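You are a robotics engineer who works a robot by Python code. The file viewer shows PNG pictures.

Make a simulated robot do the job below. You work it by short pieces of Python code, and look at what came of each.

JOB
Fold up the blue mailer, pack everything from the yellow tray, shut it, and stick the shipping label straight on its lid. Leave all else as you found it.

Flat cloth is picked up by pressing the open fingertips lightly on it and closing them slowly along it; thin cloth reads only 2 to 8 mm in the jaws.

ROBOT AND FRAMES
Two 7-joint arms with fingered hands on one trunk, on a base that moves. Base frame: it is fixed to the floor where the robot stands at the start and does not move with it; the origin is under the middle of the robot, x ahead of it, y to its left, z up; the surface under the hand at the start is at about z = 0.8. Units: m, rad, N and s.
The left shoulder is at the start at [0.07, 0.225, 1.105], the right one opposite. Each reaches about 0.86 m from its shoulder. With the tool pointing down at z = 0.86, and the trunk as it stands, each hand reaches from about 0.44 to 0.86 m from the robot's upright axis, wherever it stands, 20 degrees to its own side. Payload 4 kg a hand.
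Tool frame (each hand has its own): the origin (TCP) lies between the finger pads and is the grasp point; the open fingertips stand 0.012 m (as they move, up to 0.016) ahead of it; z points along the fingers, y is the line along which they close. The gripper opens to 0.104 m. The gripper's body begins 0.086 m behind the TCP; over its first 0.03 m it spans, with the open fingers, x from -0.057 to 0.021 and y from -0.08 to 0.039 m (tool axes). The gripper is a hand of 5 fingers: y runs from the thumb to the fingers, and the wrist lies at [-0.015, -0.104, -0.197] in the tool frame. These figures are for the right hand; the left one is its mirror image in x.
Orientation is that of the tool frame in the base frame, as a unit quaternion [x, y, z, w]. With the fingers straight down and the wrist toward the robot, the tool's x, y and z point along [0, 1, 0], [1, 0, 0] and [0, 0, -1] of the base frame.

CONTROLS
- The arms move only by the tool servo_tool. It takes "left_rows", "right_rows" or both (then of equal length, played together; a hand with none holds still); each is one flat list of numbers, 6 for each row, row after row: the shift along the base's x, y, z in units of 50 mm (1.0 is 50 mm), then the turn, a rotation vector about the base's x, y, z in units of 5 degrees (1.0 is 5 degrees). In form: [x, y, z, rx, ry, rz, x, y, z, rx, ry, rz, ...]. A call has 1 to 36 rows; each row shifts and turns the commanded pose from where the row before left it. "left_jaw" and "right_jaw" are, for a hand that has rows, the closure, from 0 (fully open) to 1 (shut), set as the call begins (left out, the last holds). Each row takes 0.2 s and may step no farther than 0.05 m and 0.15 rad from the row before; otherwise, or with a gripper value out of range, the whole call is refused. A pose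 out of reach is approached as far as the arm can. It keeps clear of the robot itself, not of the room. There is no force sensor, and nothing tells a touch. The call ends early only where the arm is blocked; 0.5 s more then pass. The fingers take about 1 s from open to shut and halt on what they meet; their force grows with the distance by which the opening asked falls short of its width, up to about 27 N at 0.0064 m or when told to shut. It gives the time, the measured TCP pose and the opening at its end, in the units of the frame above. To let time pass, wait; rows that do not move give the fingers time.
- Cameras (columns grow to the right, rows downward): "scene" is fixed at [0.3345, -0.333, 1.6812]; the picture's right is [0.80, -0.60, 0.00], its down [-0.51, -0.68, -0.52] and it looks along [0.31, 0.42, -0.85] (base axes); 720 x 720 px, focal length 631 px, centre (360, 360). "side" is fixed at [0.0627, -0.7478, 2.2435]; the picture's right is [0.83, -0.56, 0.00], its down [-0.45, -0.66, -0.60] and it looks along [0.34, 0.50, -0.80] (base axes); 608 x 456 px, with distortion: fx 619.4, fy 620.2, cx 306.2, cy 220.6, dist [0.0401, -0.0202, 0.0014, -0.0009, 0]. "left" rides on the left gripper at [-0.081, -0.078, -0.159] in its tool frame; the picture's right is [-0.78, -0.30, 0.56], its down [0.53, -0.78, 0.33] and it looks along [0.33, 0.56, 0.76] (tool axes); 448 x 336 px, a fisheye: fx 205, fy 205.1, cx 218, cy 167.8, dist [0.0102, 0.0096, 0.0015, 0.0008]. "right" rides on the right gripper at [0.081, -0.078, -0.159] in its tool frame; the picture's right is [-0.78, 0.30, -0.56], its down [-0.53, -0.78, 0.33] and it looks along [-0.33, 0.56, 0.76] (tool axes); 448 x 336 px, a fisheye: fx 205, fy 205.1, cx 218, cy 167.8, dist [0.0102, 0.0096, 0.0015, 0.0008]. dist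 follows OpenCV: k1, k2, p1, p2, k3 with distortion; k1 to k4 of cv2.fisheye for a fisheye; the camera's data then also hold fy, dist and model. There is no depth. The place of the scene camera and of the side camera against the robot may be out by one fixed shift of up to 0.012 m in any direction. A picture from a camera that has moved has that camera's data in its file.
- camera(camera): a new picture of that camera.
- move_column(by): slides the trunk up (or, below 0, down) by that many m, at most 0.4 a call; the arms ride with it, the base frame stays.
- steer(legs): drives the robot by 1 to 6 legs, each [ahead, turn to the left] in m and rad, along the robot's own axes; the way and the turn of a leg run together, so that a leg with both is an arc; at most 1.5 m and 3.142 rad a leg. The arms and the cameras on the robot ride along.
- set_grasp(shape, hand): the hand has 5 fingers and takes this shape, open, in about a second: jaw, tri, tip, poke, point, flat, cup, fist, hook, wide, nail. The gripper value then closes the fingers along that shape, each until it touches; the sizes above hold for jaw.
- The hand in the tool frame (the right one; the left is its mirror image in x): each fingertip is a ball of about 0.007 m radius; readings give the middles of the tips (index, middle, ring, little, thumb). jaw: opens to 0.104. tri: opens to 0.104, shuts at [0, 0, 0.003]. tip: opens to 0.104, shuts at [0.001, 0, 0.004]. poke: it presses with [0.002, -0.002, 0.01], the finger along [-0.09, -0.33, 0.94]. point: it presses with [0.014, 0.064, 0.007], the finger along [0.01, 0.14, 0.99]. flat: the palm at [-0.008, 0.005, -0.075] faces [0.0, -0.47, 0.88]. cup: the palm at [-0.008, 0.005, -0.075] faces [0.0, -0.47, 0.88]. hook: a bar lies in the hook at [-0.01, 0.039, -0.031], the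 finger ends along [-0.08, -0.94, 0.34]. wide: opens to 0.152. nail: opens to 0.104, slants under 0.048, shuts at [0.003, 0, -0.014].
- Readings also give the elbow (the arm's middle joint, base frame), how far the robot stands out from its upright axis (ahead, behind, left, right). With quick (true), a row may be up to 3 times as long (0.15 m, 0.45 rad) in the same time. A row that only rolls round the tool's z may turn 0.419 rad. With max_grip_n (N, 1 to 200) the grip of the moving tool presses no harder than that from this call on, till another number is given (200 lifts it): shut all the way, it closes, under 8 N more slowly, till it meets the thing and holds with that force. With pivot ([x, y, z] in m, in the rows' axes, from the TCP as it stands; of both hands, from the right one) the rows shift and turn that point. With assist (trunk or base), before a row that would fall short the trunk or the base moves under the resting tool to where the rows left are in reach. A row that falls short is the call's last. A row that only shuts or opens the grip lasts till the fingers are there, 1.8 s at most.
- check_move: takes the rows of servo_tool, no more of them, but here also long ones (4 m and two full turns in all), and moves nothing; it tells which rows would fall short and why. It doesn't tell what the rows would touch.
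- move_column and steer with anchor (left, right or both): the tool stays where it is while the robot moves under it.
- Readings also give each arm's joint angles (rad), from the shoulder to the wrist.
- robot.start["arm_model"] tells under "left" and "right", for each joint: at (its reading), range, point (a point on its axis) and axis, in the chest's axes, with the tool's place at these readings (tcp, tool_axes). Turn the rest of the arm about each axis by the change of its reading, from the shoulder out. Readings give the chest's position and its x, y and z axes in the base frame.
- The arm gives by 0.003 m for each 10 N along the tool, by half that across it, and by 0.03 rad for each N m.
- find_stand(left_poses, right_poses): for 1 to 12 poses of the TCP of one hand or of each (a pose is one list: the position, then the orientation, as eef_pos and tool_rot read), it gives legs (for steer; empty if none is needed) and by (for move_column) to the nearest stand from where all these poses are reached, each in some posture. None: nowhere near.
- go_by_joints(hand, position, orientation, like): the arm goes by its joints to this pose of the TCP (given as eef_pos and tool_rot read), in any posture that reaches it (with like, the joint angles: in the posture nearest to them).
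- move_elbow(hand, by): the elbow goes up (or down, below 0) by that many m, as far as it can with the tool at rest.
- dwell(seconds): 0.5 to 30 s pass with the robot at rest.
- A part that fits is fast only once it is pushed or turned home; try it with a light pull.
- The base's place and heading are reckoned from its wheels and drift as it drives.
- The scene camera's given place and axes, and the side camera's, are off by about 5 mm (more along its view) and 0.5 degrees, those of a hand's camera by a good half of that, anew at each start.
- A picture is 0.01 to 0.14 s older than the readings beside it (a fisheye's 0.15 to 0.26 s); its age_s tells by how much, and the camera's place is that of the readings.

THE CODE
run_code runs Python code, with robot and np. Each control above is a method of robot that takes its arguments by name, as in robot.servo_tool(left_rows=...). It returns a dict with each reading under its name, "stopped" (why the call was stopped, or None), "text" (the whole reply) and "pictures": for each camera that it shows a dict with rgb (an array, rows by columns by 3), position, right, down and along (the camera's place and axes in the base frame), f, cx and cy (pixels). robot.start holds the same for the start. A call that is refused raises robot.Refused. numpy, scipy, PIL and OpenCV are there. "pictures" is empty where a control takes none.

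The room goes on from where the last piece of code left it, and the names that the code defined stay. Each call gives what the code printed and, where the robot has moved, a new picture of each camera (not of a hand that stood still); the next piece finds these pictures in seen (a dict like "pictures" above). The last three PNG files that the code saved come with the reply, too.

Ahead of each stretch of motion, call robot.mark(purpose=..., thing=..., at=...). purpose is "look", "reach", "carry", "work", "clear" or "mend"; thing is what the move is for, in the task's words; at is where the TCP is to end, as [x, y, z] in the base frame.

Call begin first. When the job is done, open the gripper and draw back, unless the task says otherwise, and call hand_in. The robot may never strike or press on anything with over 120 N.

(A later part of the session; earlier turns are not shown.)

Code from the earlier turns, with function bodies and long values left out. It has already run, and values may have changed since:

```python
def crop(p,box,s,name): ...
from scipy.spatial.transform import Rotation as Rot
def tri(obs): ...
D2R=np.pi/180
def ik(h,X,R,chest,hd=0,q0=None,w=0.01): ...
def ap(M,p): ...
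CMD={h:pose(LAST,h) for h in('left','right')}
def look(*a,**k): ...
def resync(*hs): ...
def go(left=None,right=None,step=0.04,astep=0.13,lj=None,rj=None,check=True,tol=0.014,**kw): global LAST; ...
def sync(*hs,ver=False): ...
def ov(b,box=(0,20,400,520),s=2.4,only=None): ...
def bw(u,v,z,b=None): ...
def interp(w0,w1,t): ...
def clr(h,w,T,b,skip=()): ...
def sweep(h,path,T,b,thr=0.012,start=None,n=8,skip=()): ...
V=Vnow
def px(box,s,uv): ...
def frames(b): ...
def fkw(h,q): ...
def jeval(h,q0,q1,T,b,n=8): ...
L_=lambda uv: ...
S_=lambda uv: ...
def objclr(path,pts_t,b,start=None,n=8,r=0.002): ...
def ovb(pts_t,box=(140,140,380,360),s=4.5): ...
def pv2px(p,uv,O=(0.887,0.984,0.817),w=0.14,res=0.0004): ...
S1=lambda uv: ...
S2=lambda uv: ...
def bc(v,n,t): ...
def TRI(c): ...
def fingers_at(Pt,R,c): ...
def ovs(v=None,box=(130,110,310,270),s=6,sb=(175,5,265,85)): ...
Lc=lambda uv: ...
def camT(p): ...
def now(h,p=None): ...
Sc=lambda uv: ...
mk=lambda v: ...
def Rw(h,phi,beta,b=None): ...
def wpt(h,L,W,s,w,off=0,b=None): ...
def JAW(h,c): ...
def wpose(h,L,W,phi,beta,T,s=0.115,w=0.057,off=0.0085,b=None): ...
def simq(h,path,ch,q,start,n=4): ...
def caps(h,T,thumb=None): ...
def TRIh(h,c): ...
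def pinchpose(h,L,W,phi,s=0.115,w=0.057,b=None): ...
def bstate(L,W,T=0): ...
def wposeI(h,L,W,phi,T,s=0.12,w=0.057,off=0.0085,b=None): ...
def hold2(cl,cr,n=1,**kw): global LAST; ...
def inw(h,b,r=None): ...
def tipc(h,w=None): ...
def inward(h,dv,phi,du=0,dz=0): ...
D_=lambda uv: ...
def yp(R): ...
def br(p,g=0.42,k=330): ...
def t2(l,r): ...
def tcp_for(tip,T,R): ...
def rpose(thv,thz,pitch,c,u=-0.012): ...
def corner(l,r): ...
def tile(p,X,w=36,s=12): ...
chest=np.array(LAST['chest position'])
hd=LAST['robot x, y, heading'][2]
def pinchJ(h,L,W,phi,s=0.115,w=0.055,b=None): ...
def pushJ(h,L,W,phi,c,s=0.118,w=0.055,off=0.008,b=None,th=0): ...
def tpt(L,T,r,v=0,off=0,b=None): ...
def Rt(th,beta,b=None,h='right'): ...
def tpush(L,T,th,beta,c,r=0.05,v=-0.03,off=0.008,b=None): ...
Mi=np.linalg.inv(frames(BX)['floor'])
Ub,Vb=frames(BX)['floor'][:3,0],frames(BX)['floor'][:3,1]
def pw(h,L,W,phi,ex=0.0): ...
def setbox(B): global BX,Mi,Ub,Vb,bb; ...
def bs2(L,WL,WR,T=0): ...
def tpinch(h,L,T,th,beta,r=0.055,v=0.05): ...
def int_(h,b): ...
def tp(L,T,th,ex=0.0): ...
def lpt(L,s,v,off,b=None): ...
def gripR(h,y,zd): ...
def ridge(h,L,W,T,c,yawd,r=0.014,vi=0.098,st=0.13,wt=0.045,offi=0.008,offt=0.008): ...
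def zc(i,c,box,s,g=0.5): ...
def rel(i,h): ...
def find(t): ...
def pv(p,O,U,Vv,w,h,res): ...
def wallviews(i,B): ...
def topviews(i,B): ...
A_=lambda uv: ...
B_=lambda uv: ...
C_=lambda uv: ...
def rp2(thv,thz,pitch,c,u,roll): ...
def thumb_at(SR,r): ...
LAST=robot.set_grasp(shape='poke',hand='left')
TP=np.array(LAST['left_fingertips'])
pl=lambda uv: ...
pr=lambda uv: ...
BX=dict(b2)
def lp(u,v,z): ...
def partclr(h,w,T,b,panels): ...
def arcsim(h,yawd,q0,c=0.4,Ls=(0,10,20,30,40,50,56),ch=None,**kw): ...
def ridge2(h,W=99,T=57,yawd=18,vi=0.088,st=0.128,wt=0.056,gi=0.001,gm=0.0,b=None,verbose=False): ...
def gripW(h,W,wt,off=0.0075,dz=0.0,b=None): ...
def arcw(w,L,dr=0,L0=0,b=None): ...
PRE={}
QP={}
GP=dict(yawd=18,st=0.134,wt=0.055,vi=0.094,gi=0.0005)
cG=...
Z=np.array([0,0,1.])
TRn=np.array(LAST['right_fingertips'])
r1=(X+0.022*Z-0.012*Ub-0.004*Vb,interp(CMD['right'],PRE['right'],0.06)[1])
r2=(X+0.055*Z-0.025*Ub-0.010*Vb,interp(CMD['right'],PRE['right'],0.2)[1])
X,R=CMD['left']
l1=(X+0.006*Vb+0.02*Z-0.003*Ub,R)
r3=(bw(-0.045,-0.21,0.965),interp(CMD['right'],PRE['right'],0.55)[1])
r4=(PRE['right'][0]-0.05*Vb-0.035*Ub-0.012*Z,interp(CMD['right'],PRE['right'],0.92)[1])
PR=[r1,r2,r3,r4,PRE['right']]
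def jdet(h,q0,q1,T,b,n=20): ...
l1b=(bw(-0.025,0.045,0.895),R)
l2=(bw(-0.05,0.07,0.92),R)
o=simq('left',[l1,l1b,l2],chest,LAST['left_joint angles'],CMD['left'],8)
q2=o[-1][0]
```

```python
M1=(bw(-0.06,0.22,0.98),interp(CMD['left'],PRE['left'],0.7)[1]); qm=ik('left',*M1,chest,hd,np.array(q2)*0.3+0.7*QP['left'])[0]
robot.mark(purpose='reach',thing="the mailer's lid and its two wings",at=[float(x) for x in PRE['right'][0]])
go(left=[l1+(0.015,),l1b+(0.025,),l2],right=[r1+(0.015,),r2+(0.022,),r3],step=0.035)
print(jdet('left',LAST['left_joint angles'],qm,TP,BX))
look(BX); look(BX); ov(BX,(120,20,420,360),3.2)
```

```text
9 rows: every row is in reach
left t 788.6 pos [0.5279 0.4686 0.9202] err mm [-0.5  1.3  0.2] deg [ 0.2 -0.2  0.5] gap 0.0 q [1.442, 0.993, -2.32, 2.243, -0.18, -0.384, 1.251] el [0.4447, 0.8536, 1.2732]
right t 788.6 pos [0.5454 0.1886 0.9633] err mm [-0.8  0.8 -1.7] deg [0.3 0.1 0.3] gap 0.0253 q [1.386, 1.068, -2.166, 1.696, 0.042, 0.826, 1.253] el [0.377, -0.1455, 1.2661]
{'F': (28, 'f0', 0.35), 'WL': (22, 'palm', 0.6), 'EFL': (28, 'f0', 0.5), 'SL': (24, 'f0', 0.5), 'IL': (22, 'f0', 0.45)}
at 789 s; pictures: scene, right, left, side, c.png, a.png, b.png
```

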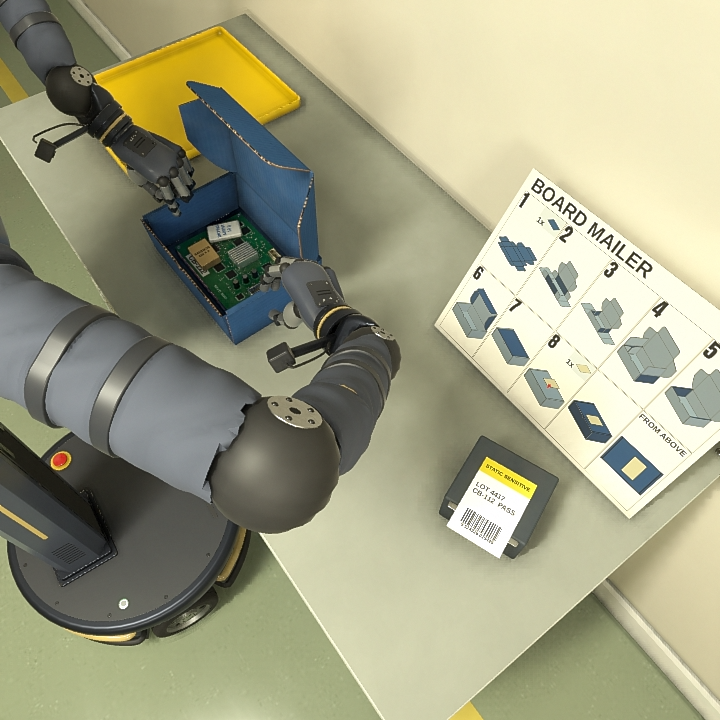

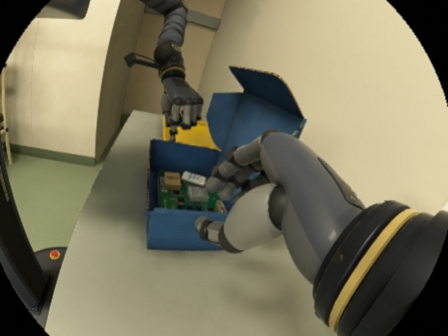

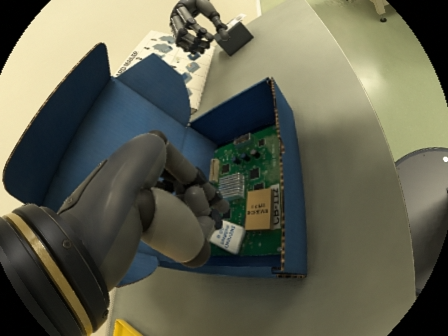

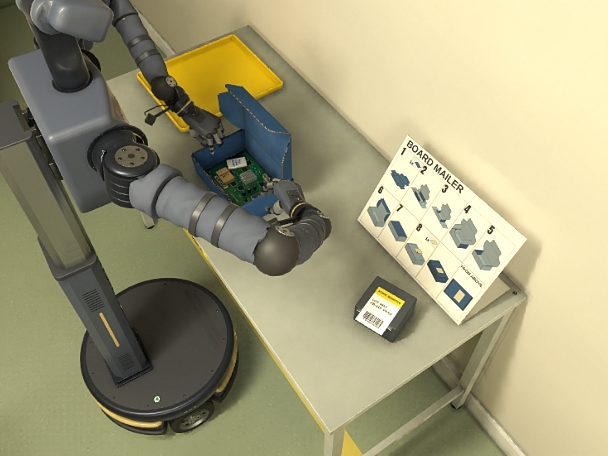

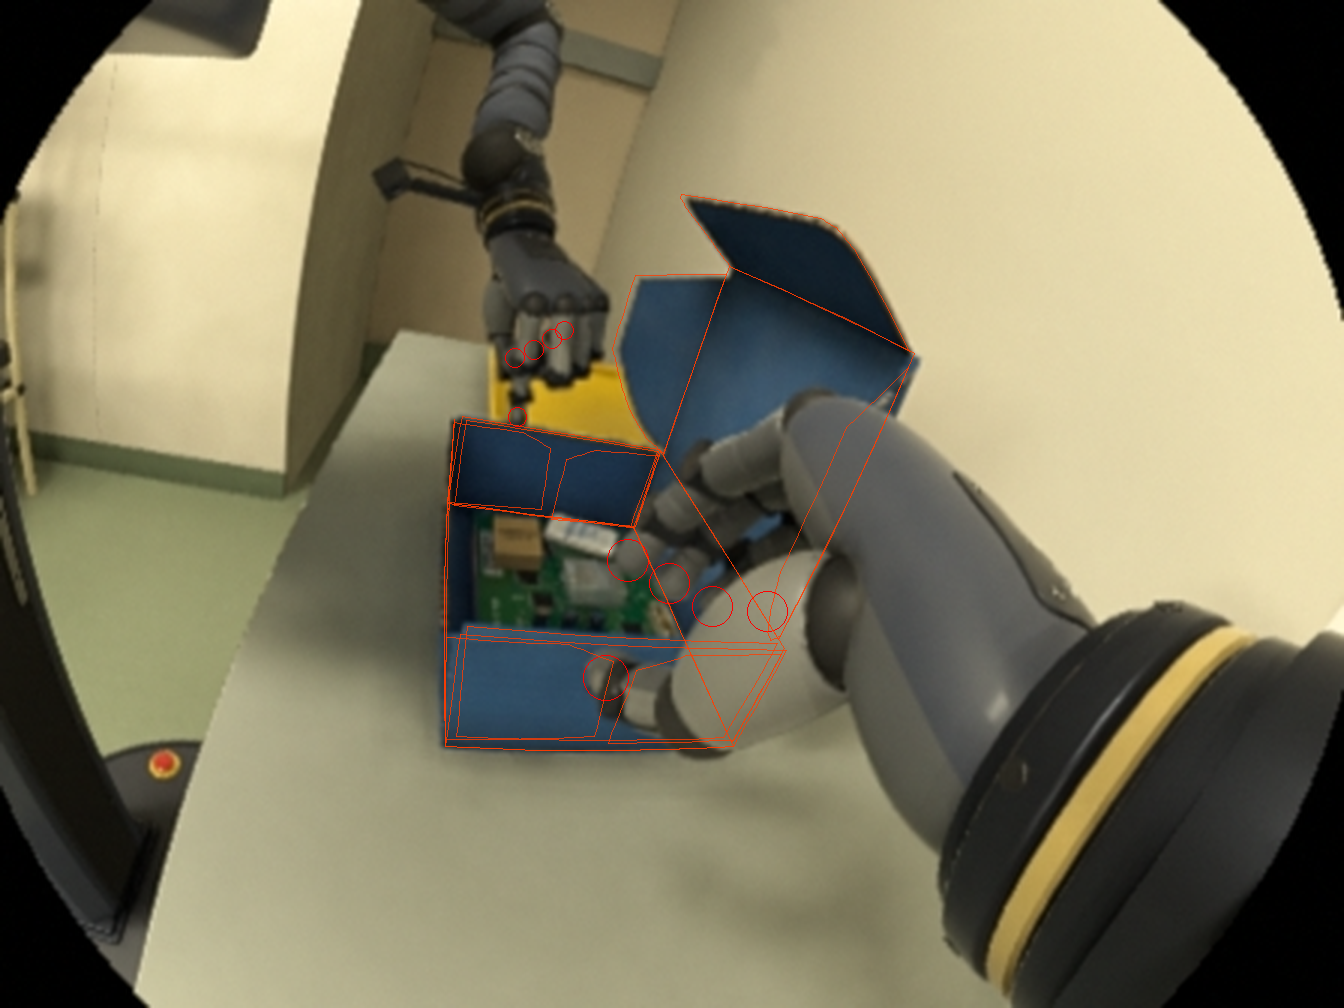

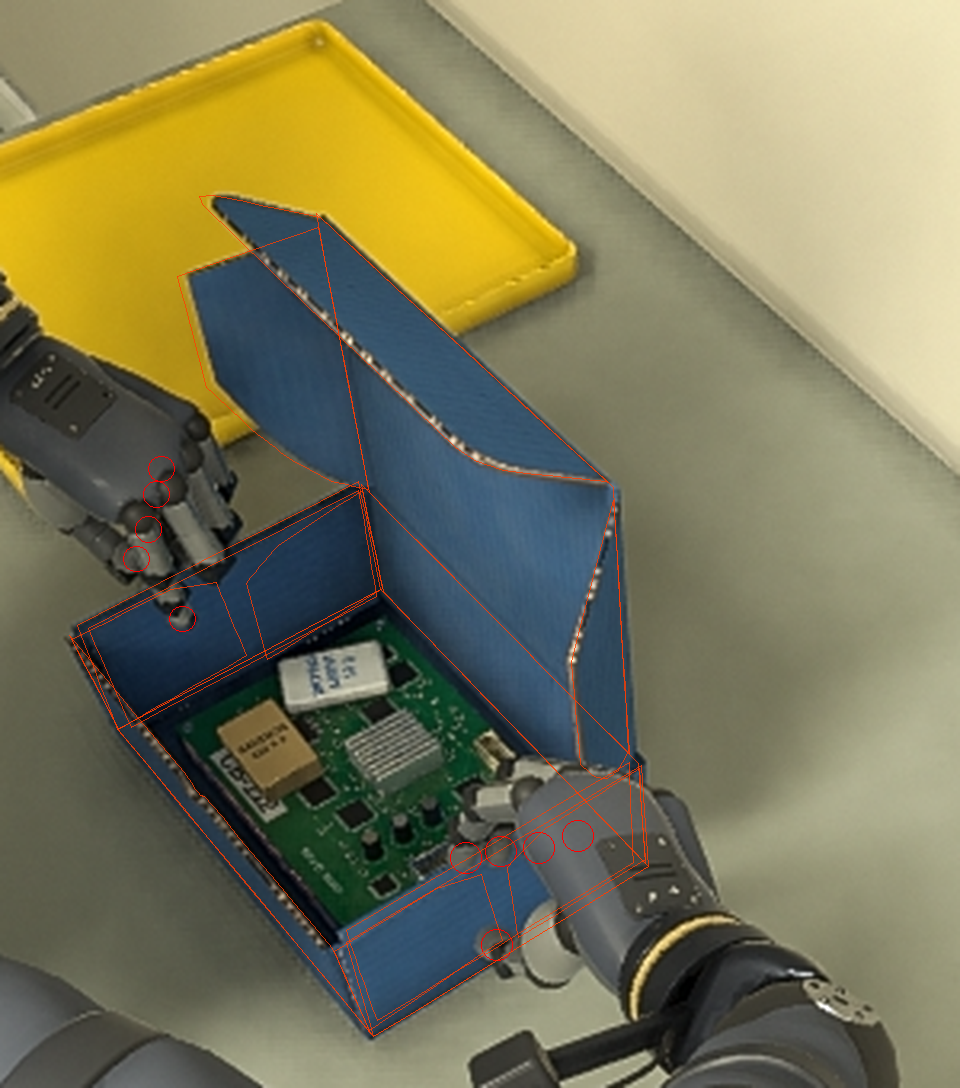

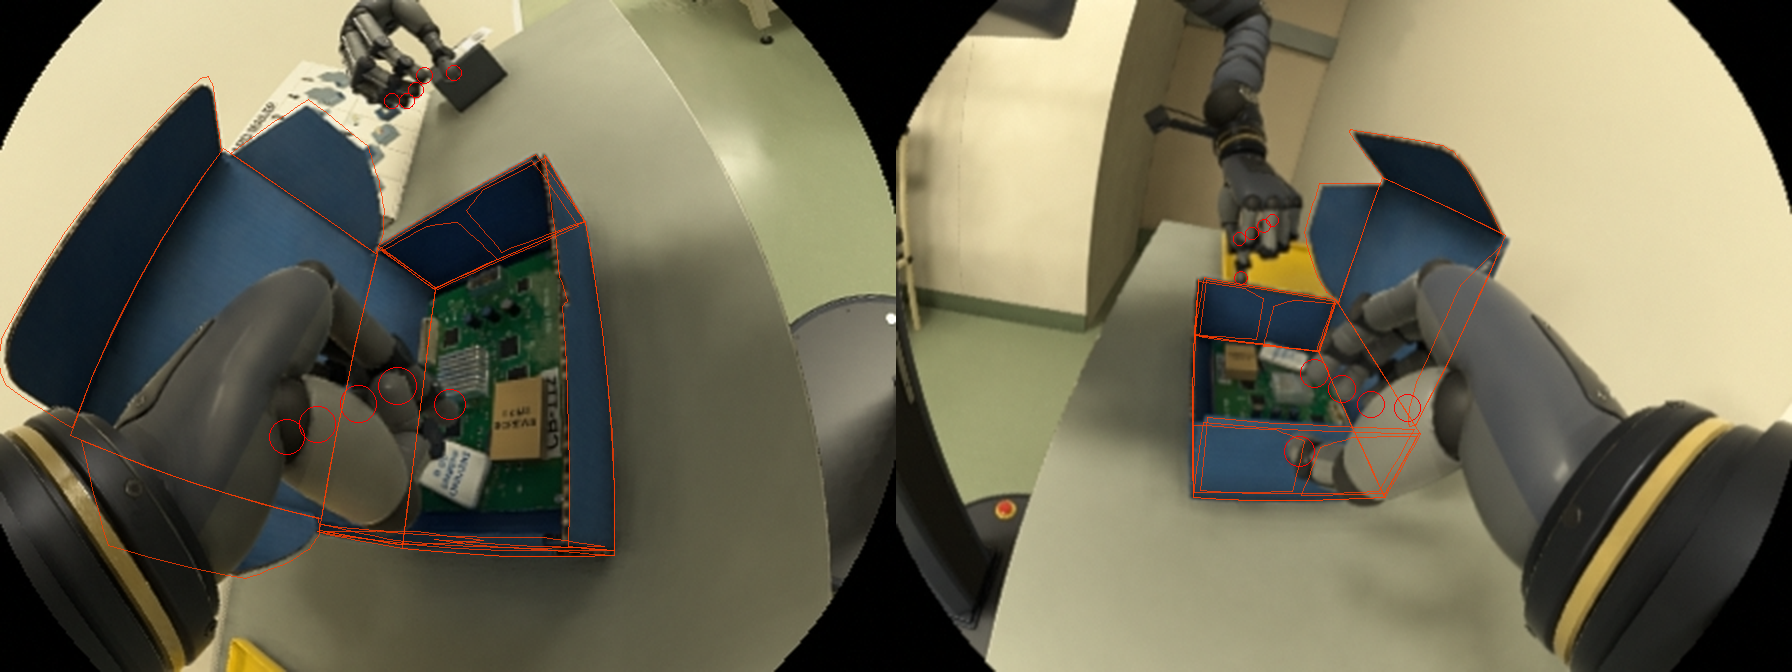

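```python
robot.mark(purpose='reach',thing="the mailer's lid and its two wings",at=[float(x) for x in PRE['left'][0]])
LAST=robot.go_by_joints(hand='left',position=[float(x) for x in M1[0]],orientation=[float(x) for x in Rot.from_matrix(M1[1]).as_quat()],like=[float(x) for x in qm])
print(LAST['stopped'],LAST['left_eef_pos'],LAST['left_joint angles'],LAST['chest position']); resync('left')
LAST=robot.set_grasp(shape='jaw',hand='left'); sync('left')
l4=(PRE['left'][0]+0.05*Vb-0.03*Ub-0.012*Z,interp(M1,PRE['left'],0.8)[1])
r4=(PRE['right'][0]-0.06*Vb-0.04*Ub-0.015*Z,interp(r2,PRE['right'],0.9)[1])
sweep('left',[l4,PRE['left']],JAW('left',0.2),BX,0.03); sweep('right',[r4,PRE['right']],JAW('right',cG),BX,0.03)
if LAST['left_joint angles'][5]>0.5:
    go(left=[l4,PRE['left']+(0.025,)],right=[r4,PRE['right']+(0.025,)],lj=cG,rj=cG,max_grip_n=200)
look(BX); look(BX); ov(BX,(120,20,420,360),3.2)
```

```text
None [0.5108, 0.6164, 0.9806] [1.051, 1.471, -1.981, 1.796, 0.279, 0.929, 1.082] [0.1656, 0.3712, 1.3116]
l 0 [0.637 0.617 1.041] WL:f1 18o@0.4
l 1 [0.669 0.569 1.053] WL:tht 20o@1.0
r 0 [0.647 0.178 1.038] WR:f1 15o@0.5
r 1 [0.684 0.24  1.053] WR:tht 18o@1.0
7 rows: every row is in reach
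left t 794.8 pos [0.6634 0.5707 1.0486] err mm [-5.5  2.1 -4.5] deg [-0.2  0.1  0. ] gap 0.067 q [1.075, 1.141, -1.768, 1.47, 0.482, 1.042, 1.457] el [0.3956, 0.8806, 1.233]
right t 794.8 pos [0.6854 0.2386 1.0546] err mm [ 1.4 -0.9  1.5] deg [ 0.4 -0.1  0.4] gap 0.0655 q [1.265, 0.813, -1.955, 1.333, 0.55, 1.035, 1.482] el [0.4406, -0.0939, 1.2341]
at 795 s; pictures: scene, right, left, side, c.png, a.png, b.png
```

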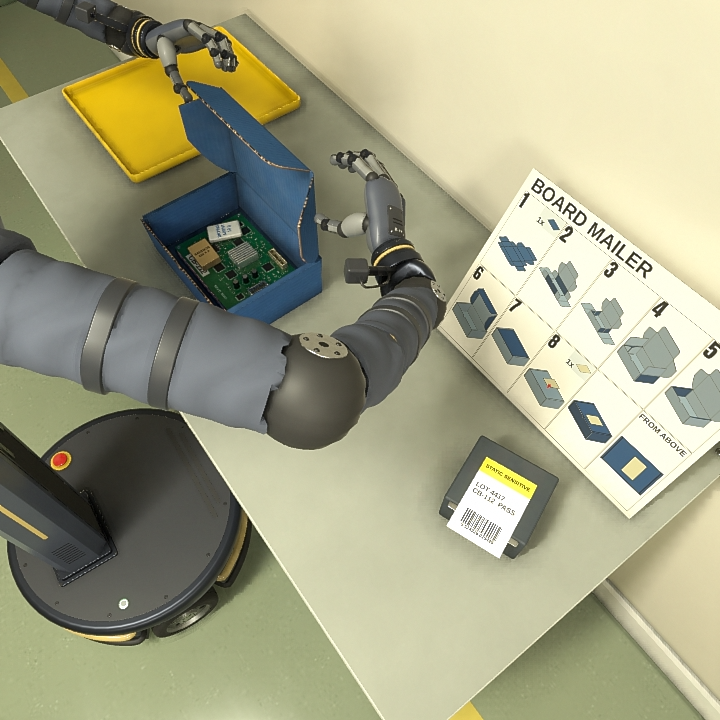

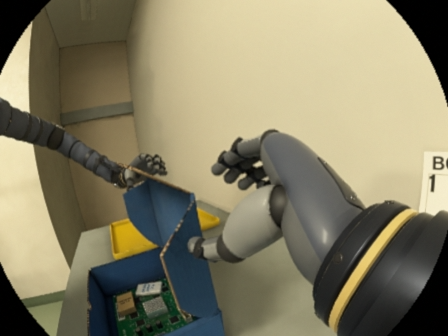

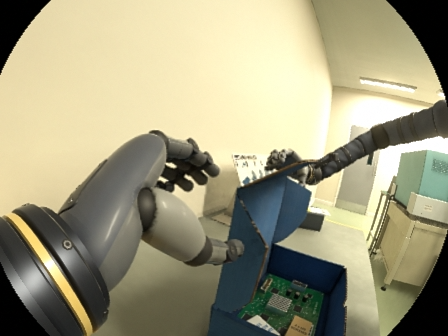

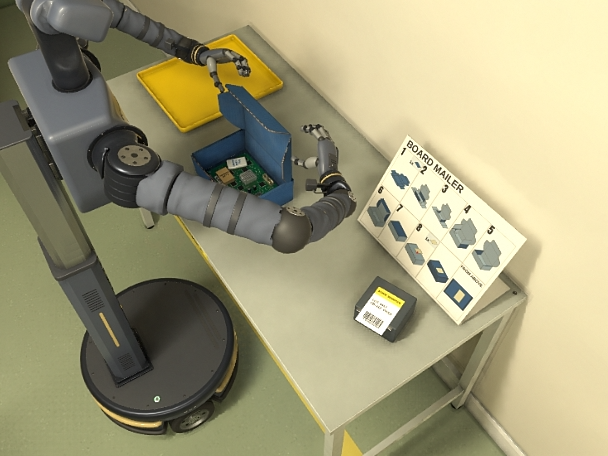

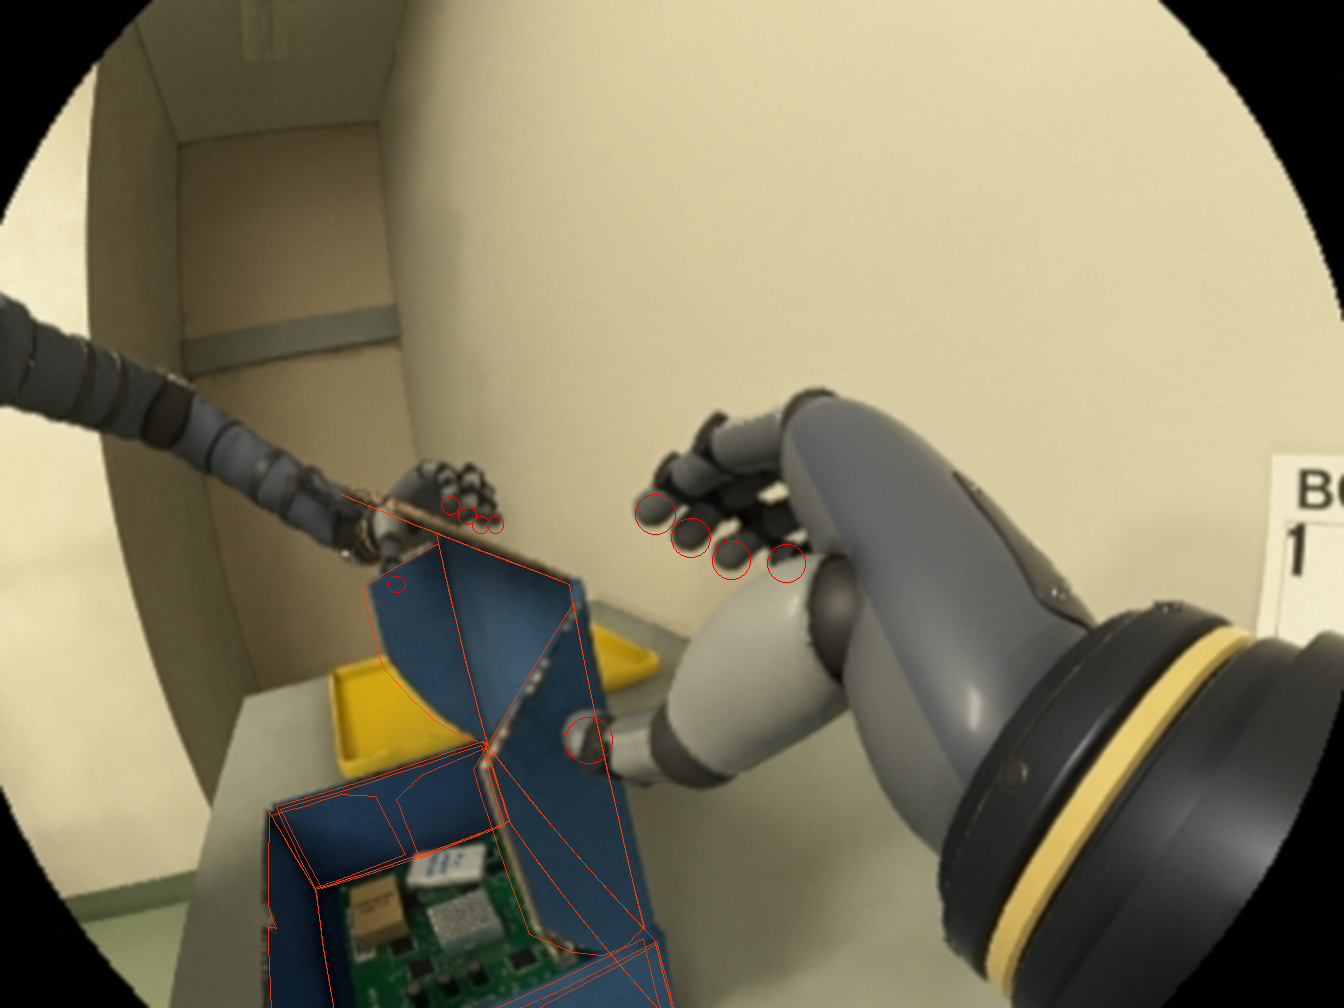

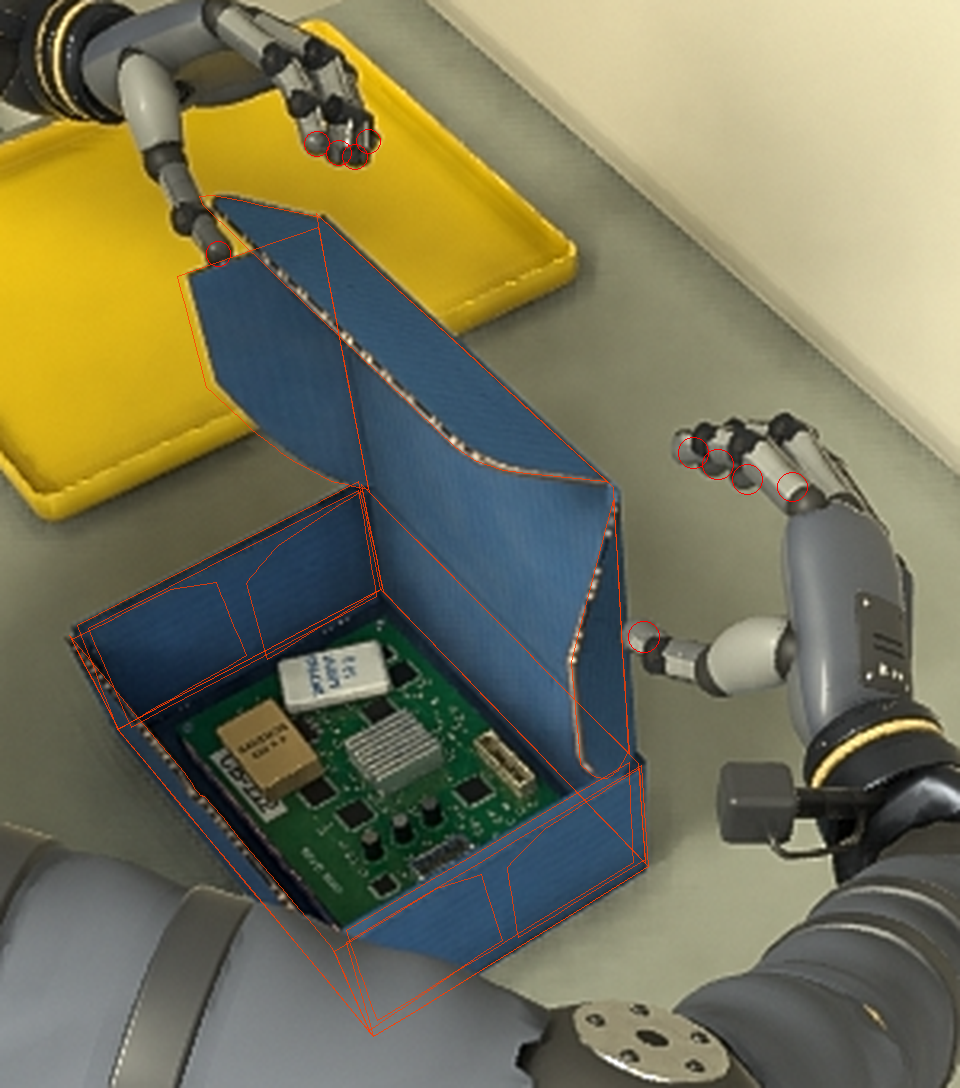

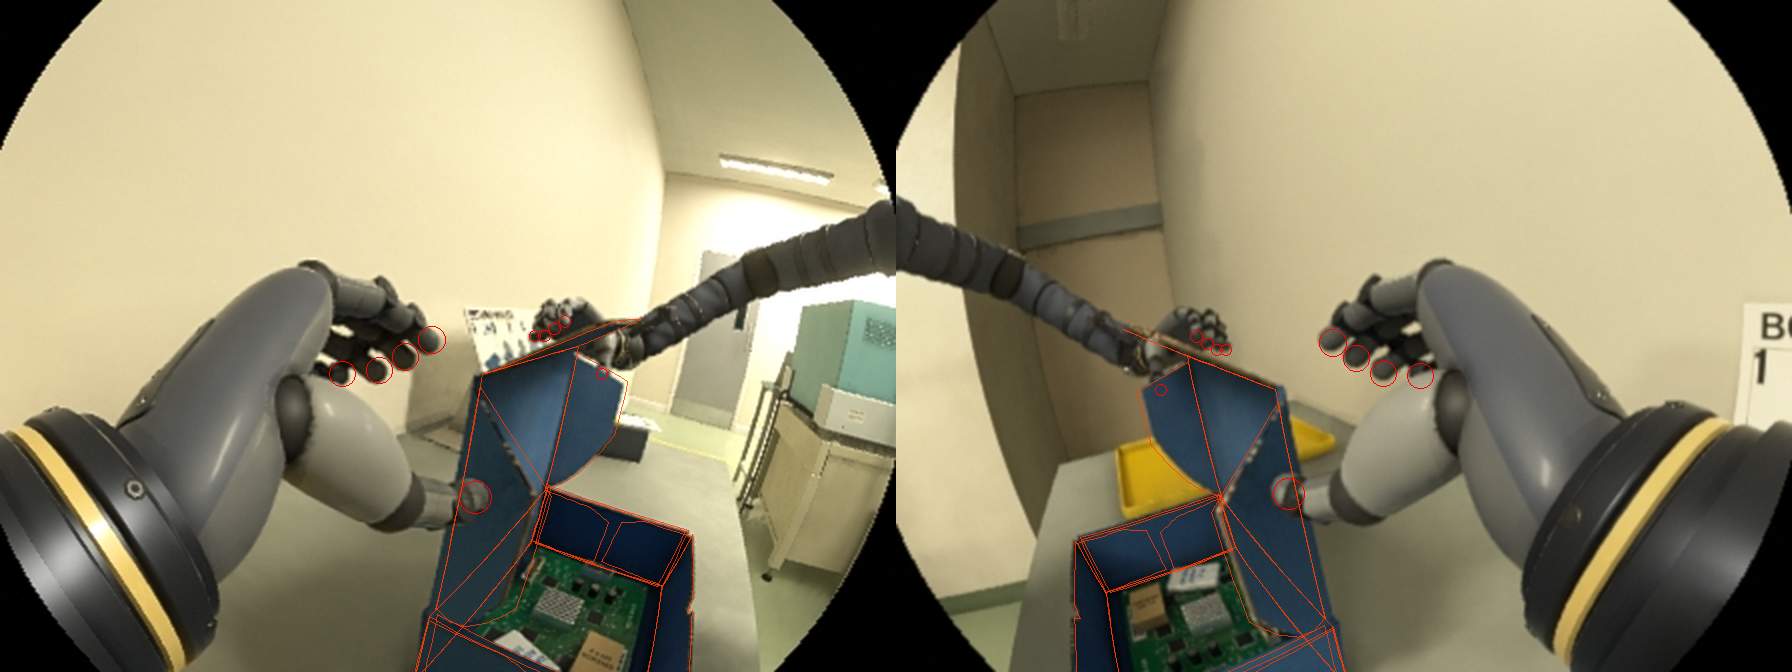

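```python
print(now('left')[0]-CMD['left'][0],now('right')[0]-CMD['right'][0])
print(np.array(LAST['left_fingertips'])-JAW('left',cG)); print(np.array(LAST['right_fingertips'])-JAW('right',cG))
crop(br(V['left'],0.7,260),(200,140,340,280),8,'a.png'); crop(br(V['right'],0.7,260),(100,140,240,280),8,'b.png')
crop(V['scene'],(170,70,330,270),6,'c.png')
```

```text
[-0.0047  0.003  -0.0044] [0.0018 0.0007 0.0034]
[[-0.0002  0.0002  0.0009]
 [ 0.0004  0.0006 -0.0005]
 [-0.0006 -0.0008  0.    ]
 [ 0.0003  0.0038  0.0041]
 [ 0.0003 -0.0009  0.0009]]
[[-0.0006 -0.0001  0.0004]
 [ 0.     -0.     -0.0001]
 [-0.0005 -0.0015  0.0007]
 [-0.0009  0.0032  0.0044]
 [ 0.0004 -0.0002  0.0004]]
at 795 s; pictures: a.png, b.png, c.png
```

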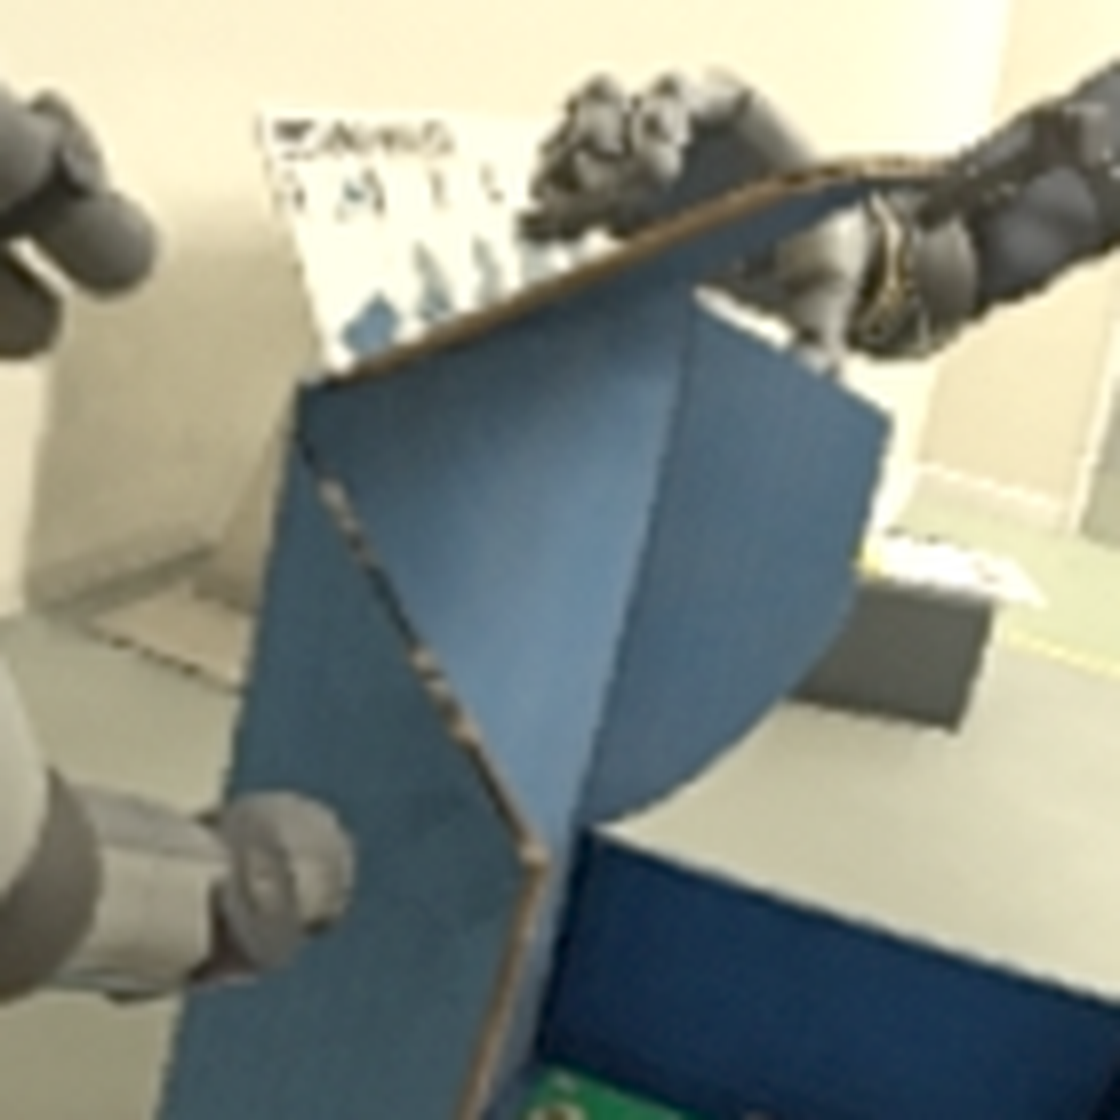

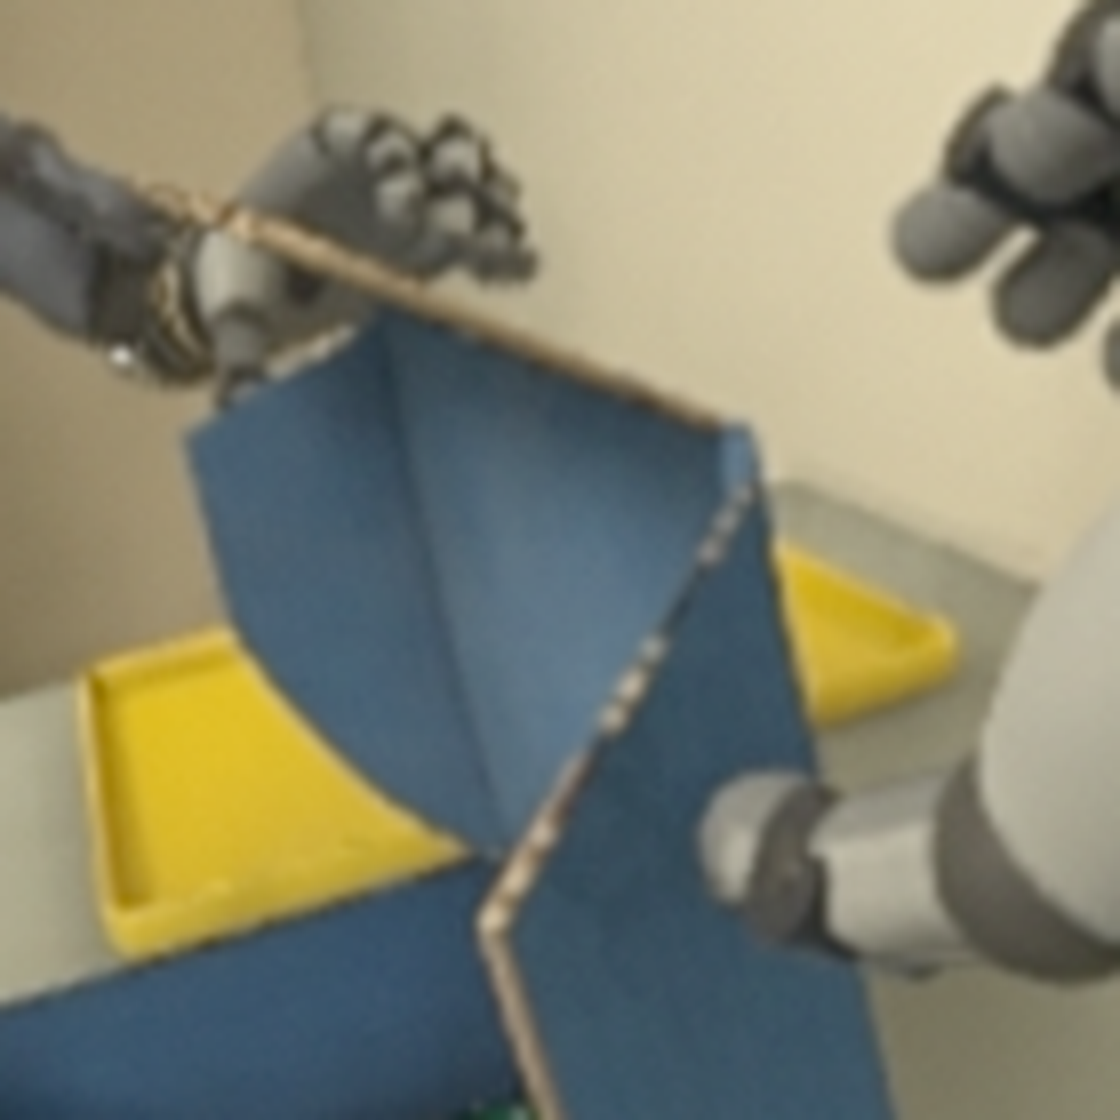

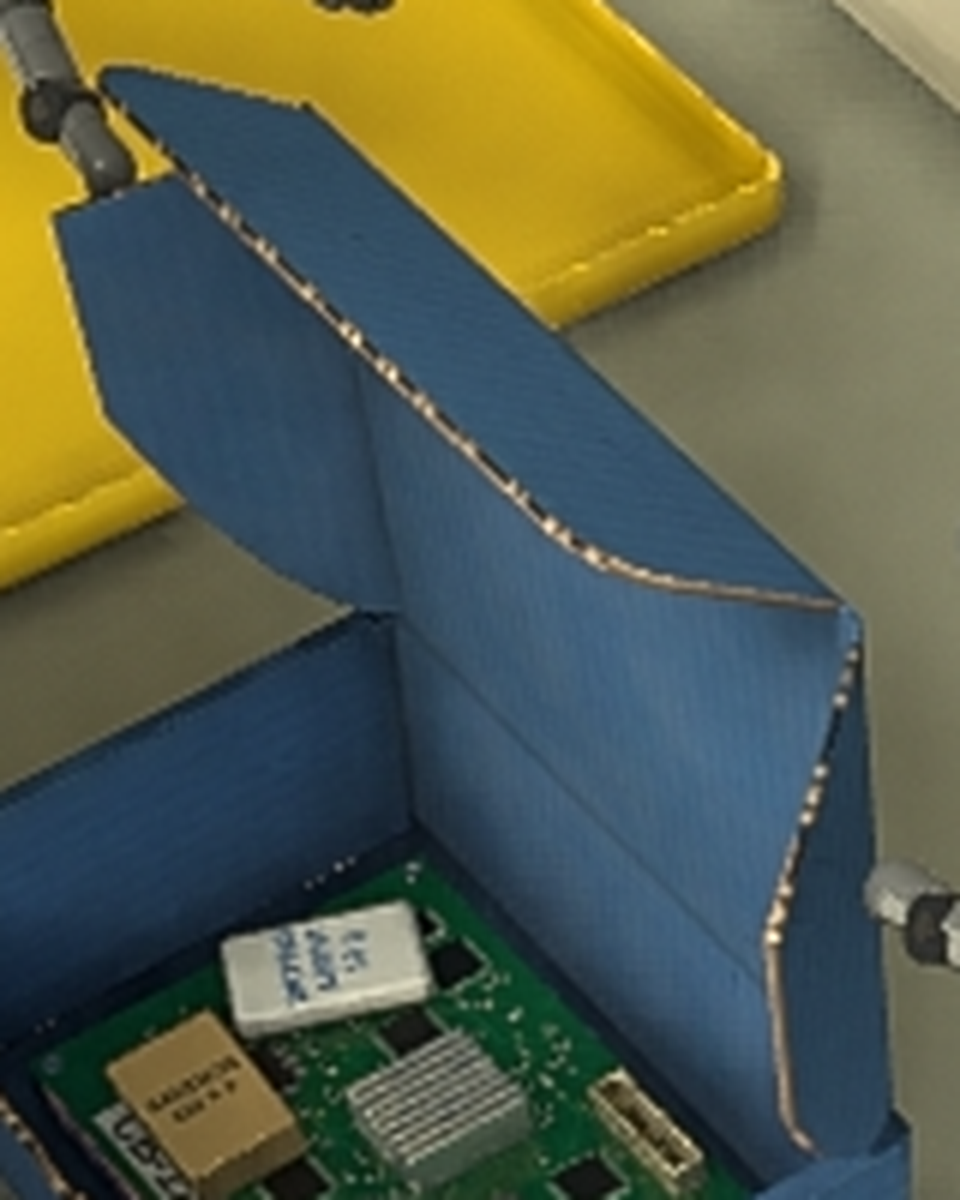

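```python
pl=lambda uv:px((200,140),8,uv); pr=lambda uv:px((100,140),8,uv); ps=lambda uv:px((170,70),6,uv)
G=frames(BX)
for n,o,mod in [('ridge L',[(V['left'],pl((302,385))),(V['scene'],ps((310,105)))],ap(G['L'],(0.1764,0.123,0))),
            ('ridge R',[(V['right'],pr((748,428))),(V['scene'],ps((856,608)))],ap(G['L'],(0.1764,-0.123,0))),
            ('wing L tip',[(V['left'],pl((538,858))),(V['right'],pr((186,438))),(V['scene'],ps((55,215)))],ap(G['WL'],(0.143,0.075,0))),
            ('wing R tip',[(V['left'],pl((890,418))),(V['right'],pr((490,922))),(V['scene'],ps((772,938)))],ap(G['WR'],(0.143,-0.075,0)))]:
    X,e=tri(o); print(n,np.round(ap(Mi,X),4),'model',np.round(ap(Mi,mod),4),np.round(e,1).tolist())
c0=dict(CMD); sync(); print([np.round((CMD[h][0]-c0[h][0])*1e3,1) for h in CMD]); print(LAST['chest position'],[np.round((now(h)[0]-CMD[h][0])*1e3,1) for h in CMD])
for h in CMD: print(h,np.round(Rot.from_matrix(now(h)[1]@CMD[h][1].T).as_rotvec()/D2R,1))
```

```text
ridge L [0.097  0.122  0.2572] model [0.0927 0.123  0.2597] [[0.1, 0.1], [0.0, -0.1]]
ridge R [ 0.0965 -0.1221  0.2593] model [ 0.0927 -0.123   0.2597] [[-0.9, 0.5], [0.7, -0.4]]
wing L tip [0.0376 0.167  0.2262] model [0.031  0.1663 0.2272] [[0.9, -0.4], [0.3, 0.6], [-0.2, -0.9]]
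wing R tip [ 0.0374 -0.1643  0.2231] model [ 0.0333 -0.1694  0.2272] [[0.4, 0.1], [0.4, 1.2], [0.3, -1.1]]
[array([-2.2,  1.5, -3.4]), array([ 0. ,  0.3, -0.2])]
[0.1654, 0.3713, 1.3114] [array([-2.4,  1.4, -1. ]), array([1.8, 0.3, 3.5])]
left [-0.3  0.3  0. ]
right [0.6 0.  0.4]
at 795 s; pictures: scene, side
```

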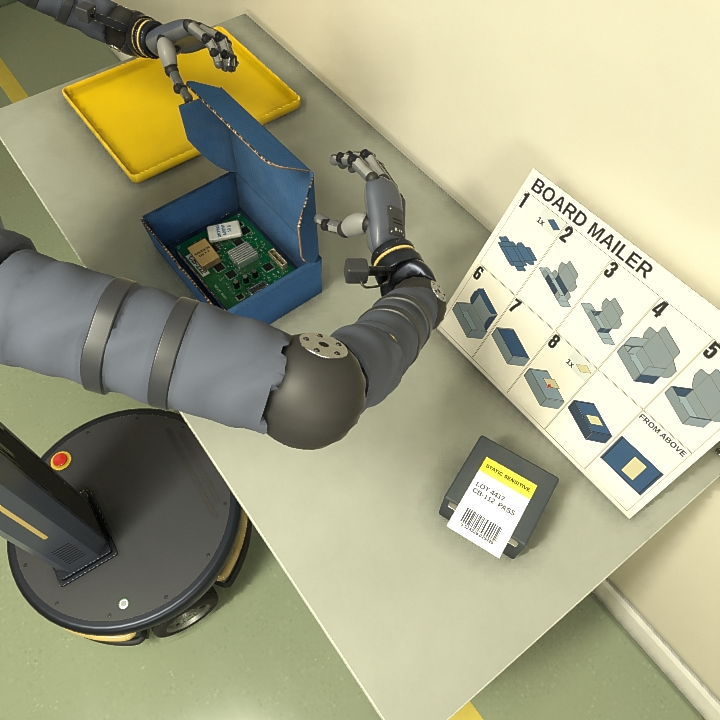

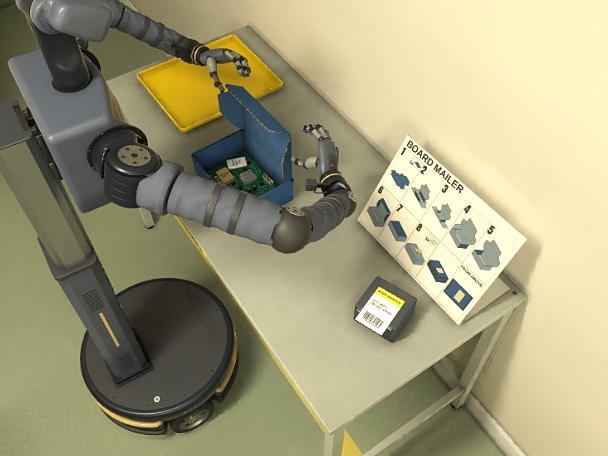

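```python
BX['L']=-1.6; BX['WR']=54; BX['WL']=54
seq=[(54,0.051,0.0095,0.004),(65,0.052,0.0075,0.004),(77,0.053,0.0075,0.004),(89,0.054,0.0075,0.003),(98,0.055,0.0075,0.001)]
PW={h:[arcw(gripW(h,W,wt,off,dz)[0],-1.6)+((0.014 if i==0 else 0.007),) for i,(W,wt,off,dz) in enumerate(seq)] for h in('left','right')}
for h in PW: sweep(h,PW[h],JAW(h,cG),[bs2(-1.6,54,54,57)]+[bs2(-1.6,W,W,57) for W,*_ in seq],0.012)
robot.mark(purpose='work',thing="the lid's two wings (fold them in)",at=[float(x) for x in PW['right'][-1][0]])
go(left=PW['left'],right=PW['right'])
bb=bs2(-1.6,98,98,57)
look(bb); look(bb); ov(bb,(120,20,420,360),3.2)
```

```text
l 0 [0.663 0.552 1.049] WL:tht 2o@1.0
l 1 [0.655 0.543 1.05 ] L:f0 10o@1.0 | T:f0 10o@1.0 | WL:tht -0o@1.0
l 2 [0.65  0.533 1.05 ] L:f1 6o@1.0 | T:f1 6o@1.0 | WL:tht -1o@0.5
l 3 [0.646 0.522 1.049] L:f1 2o@1.0 | T:f1 2o@1.0 | WL:tht -1o@0.5
l 4 [0.645 0.514 1.047] L:f1 0o@1.0 | T:f1 0o@1.0 | WL:tht -1o@0.5
r 0 [0.677 0.255 1.049] WR:tht 2o@1.0
r 1 [0.668 0.264 1.05 ] L:f0 10o@1.0 | T:f0 10o@1.0 | WR:tht -1o@1.0
r 2 [0.662 0.273 1.05 ] L:f1 6o@1.0 | T:f1 6o@1.0 | WR:tht -1o@0.5
r 3 [0.657 0.284 1.049] L:f1 2o@1.0 | T:f1 2o@1.0 | WR:tht -1o@0.5
r 4 [0.655 0.292 1.047] L:f1 0o@1.0 | T:f1 0o@1.0 | WR:tht -1o@0.5
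10 rows: every row is in reach
left t 797.3 pos [0.6445 0.513  1.048 ] err mm [-0.6 -0.5  1.1] deg [-0.1  0.1 -0.1] gap 0.0662 q [1.035, 1.121, -1.737, 1.63, 0.525, 0.871, 1.372] el [0.3947, 0.8763, 1.2282]
right t 797.3 pos [0.6564 0.292  1.0454] err mm [ 1.2 -0.1 -1.5] deg [ 0.6 -0.1  0.5] gap 0.0647 q [1.211, 0.801, -1.916, 1.487, 0.585, 0.881, 1.388] el [0.4374, -0.0922, 1.2182]
at 797 s; pictures: scene, right, left, side, c.png, a.png, b.png
```

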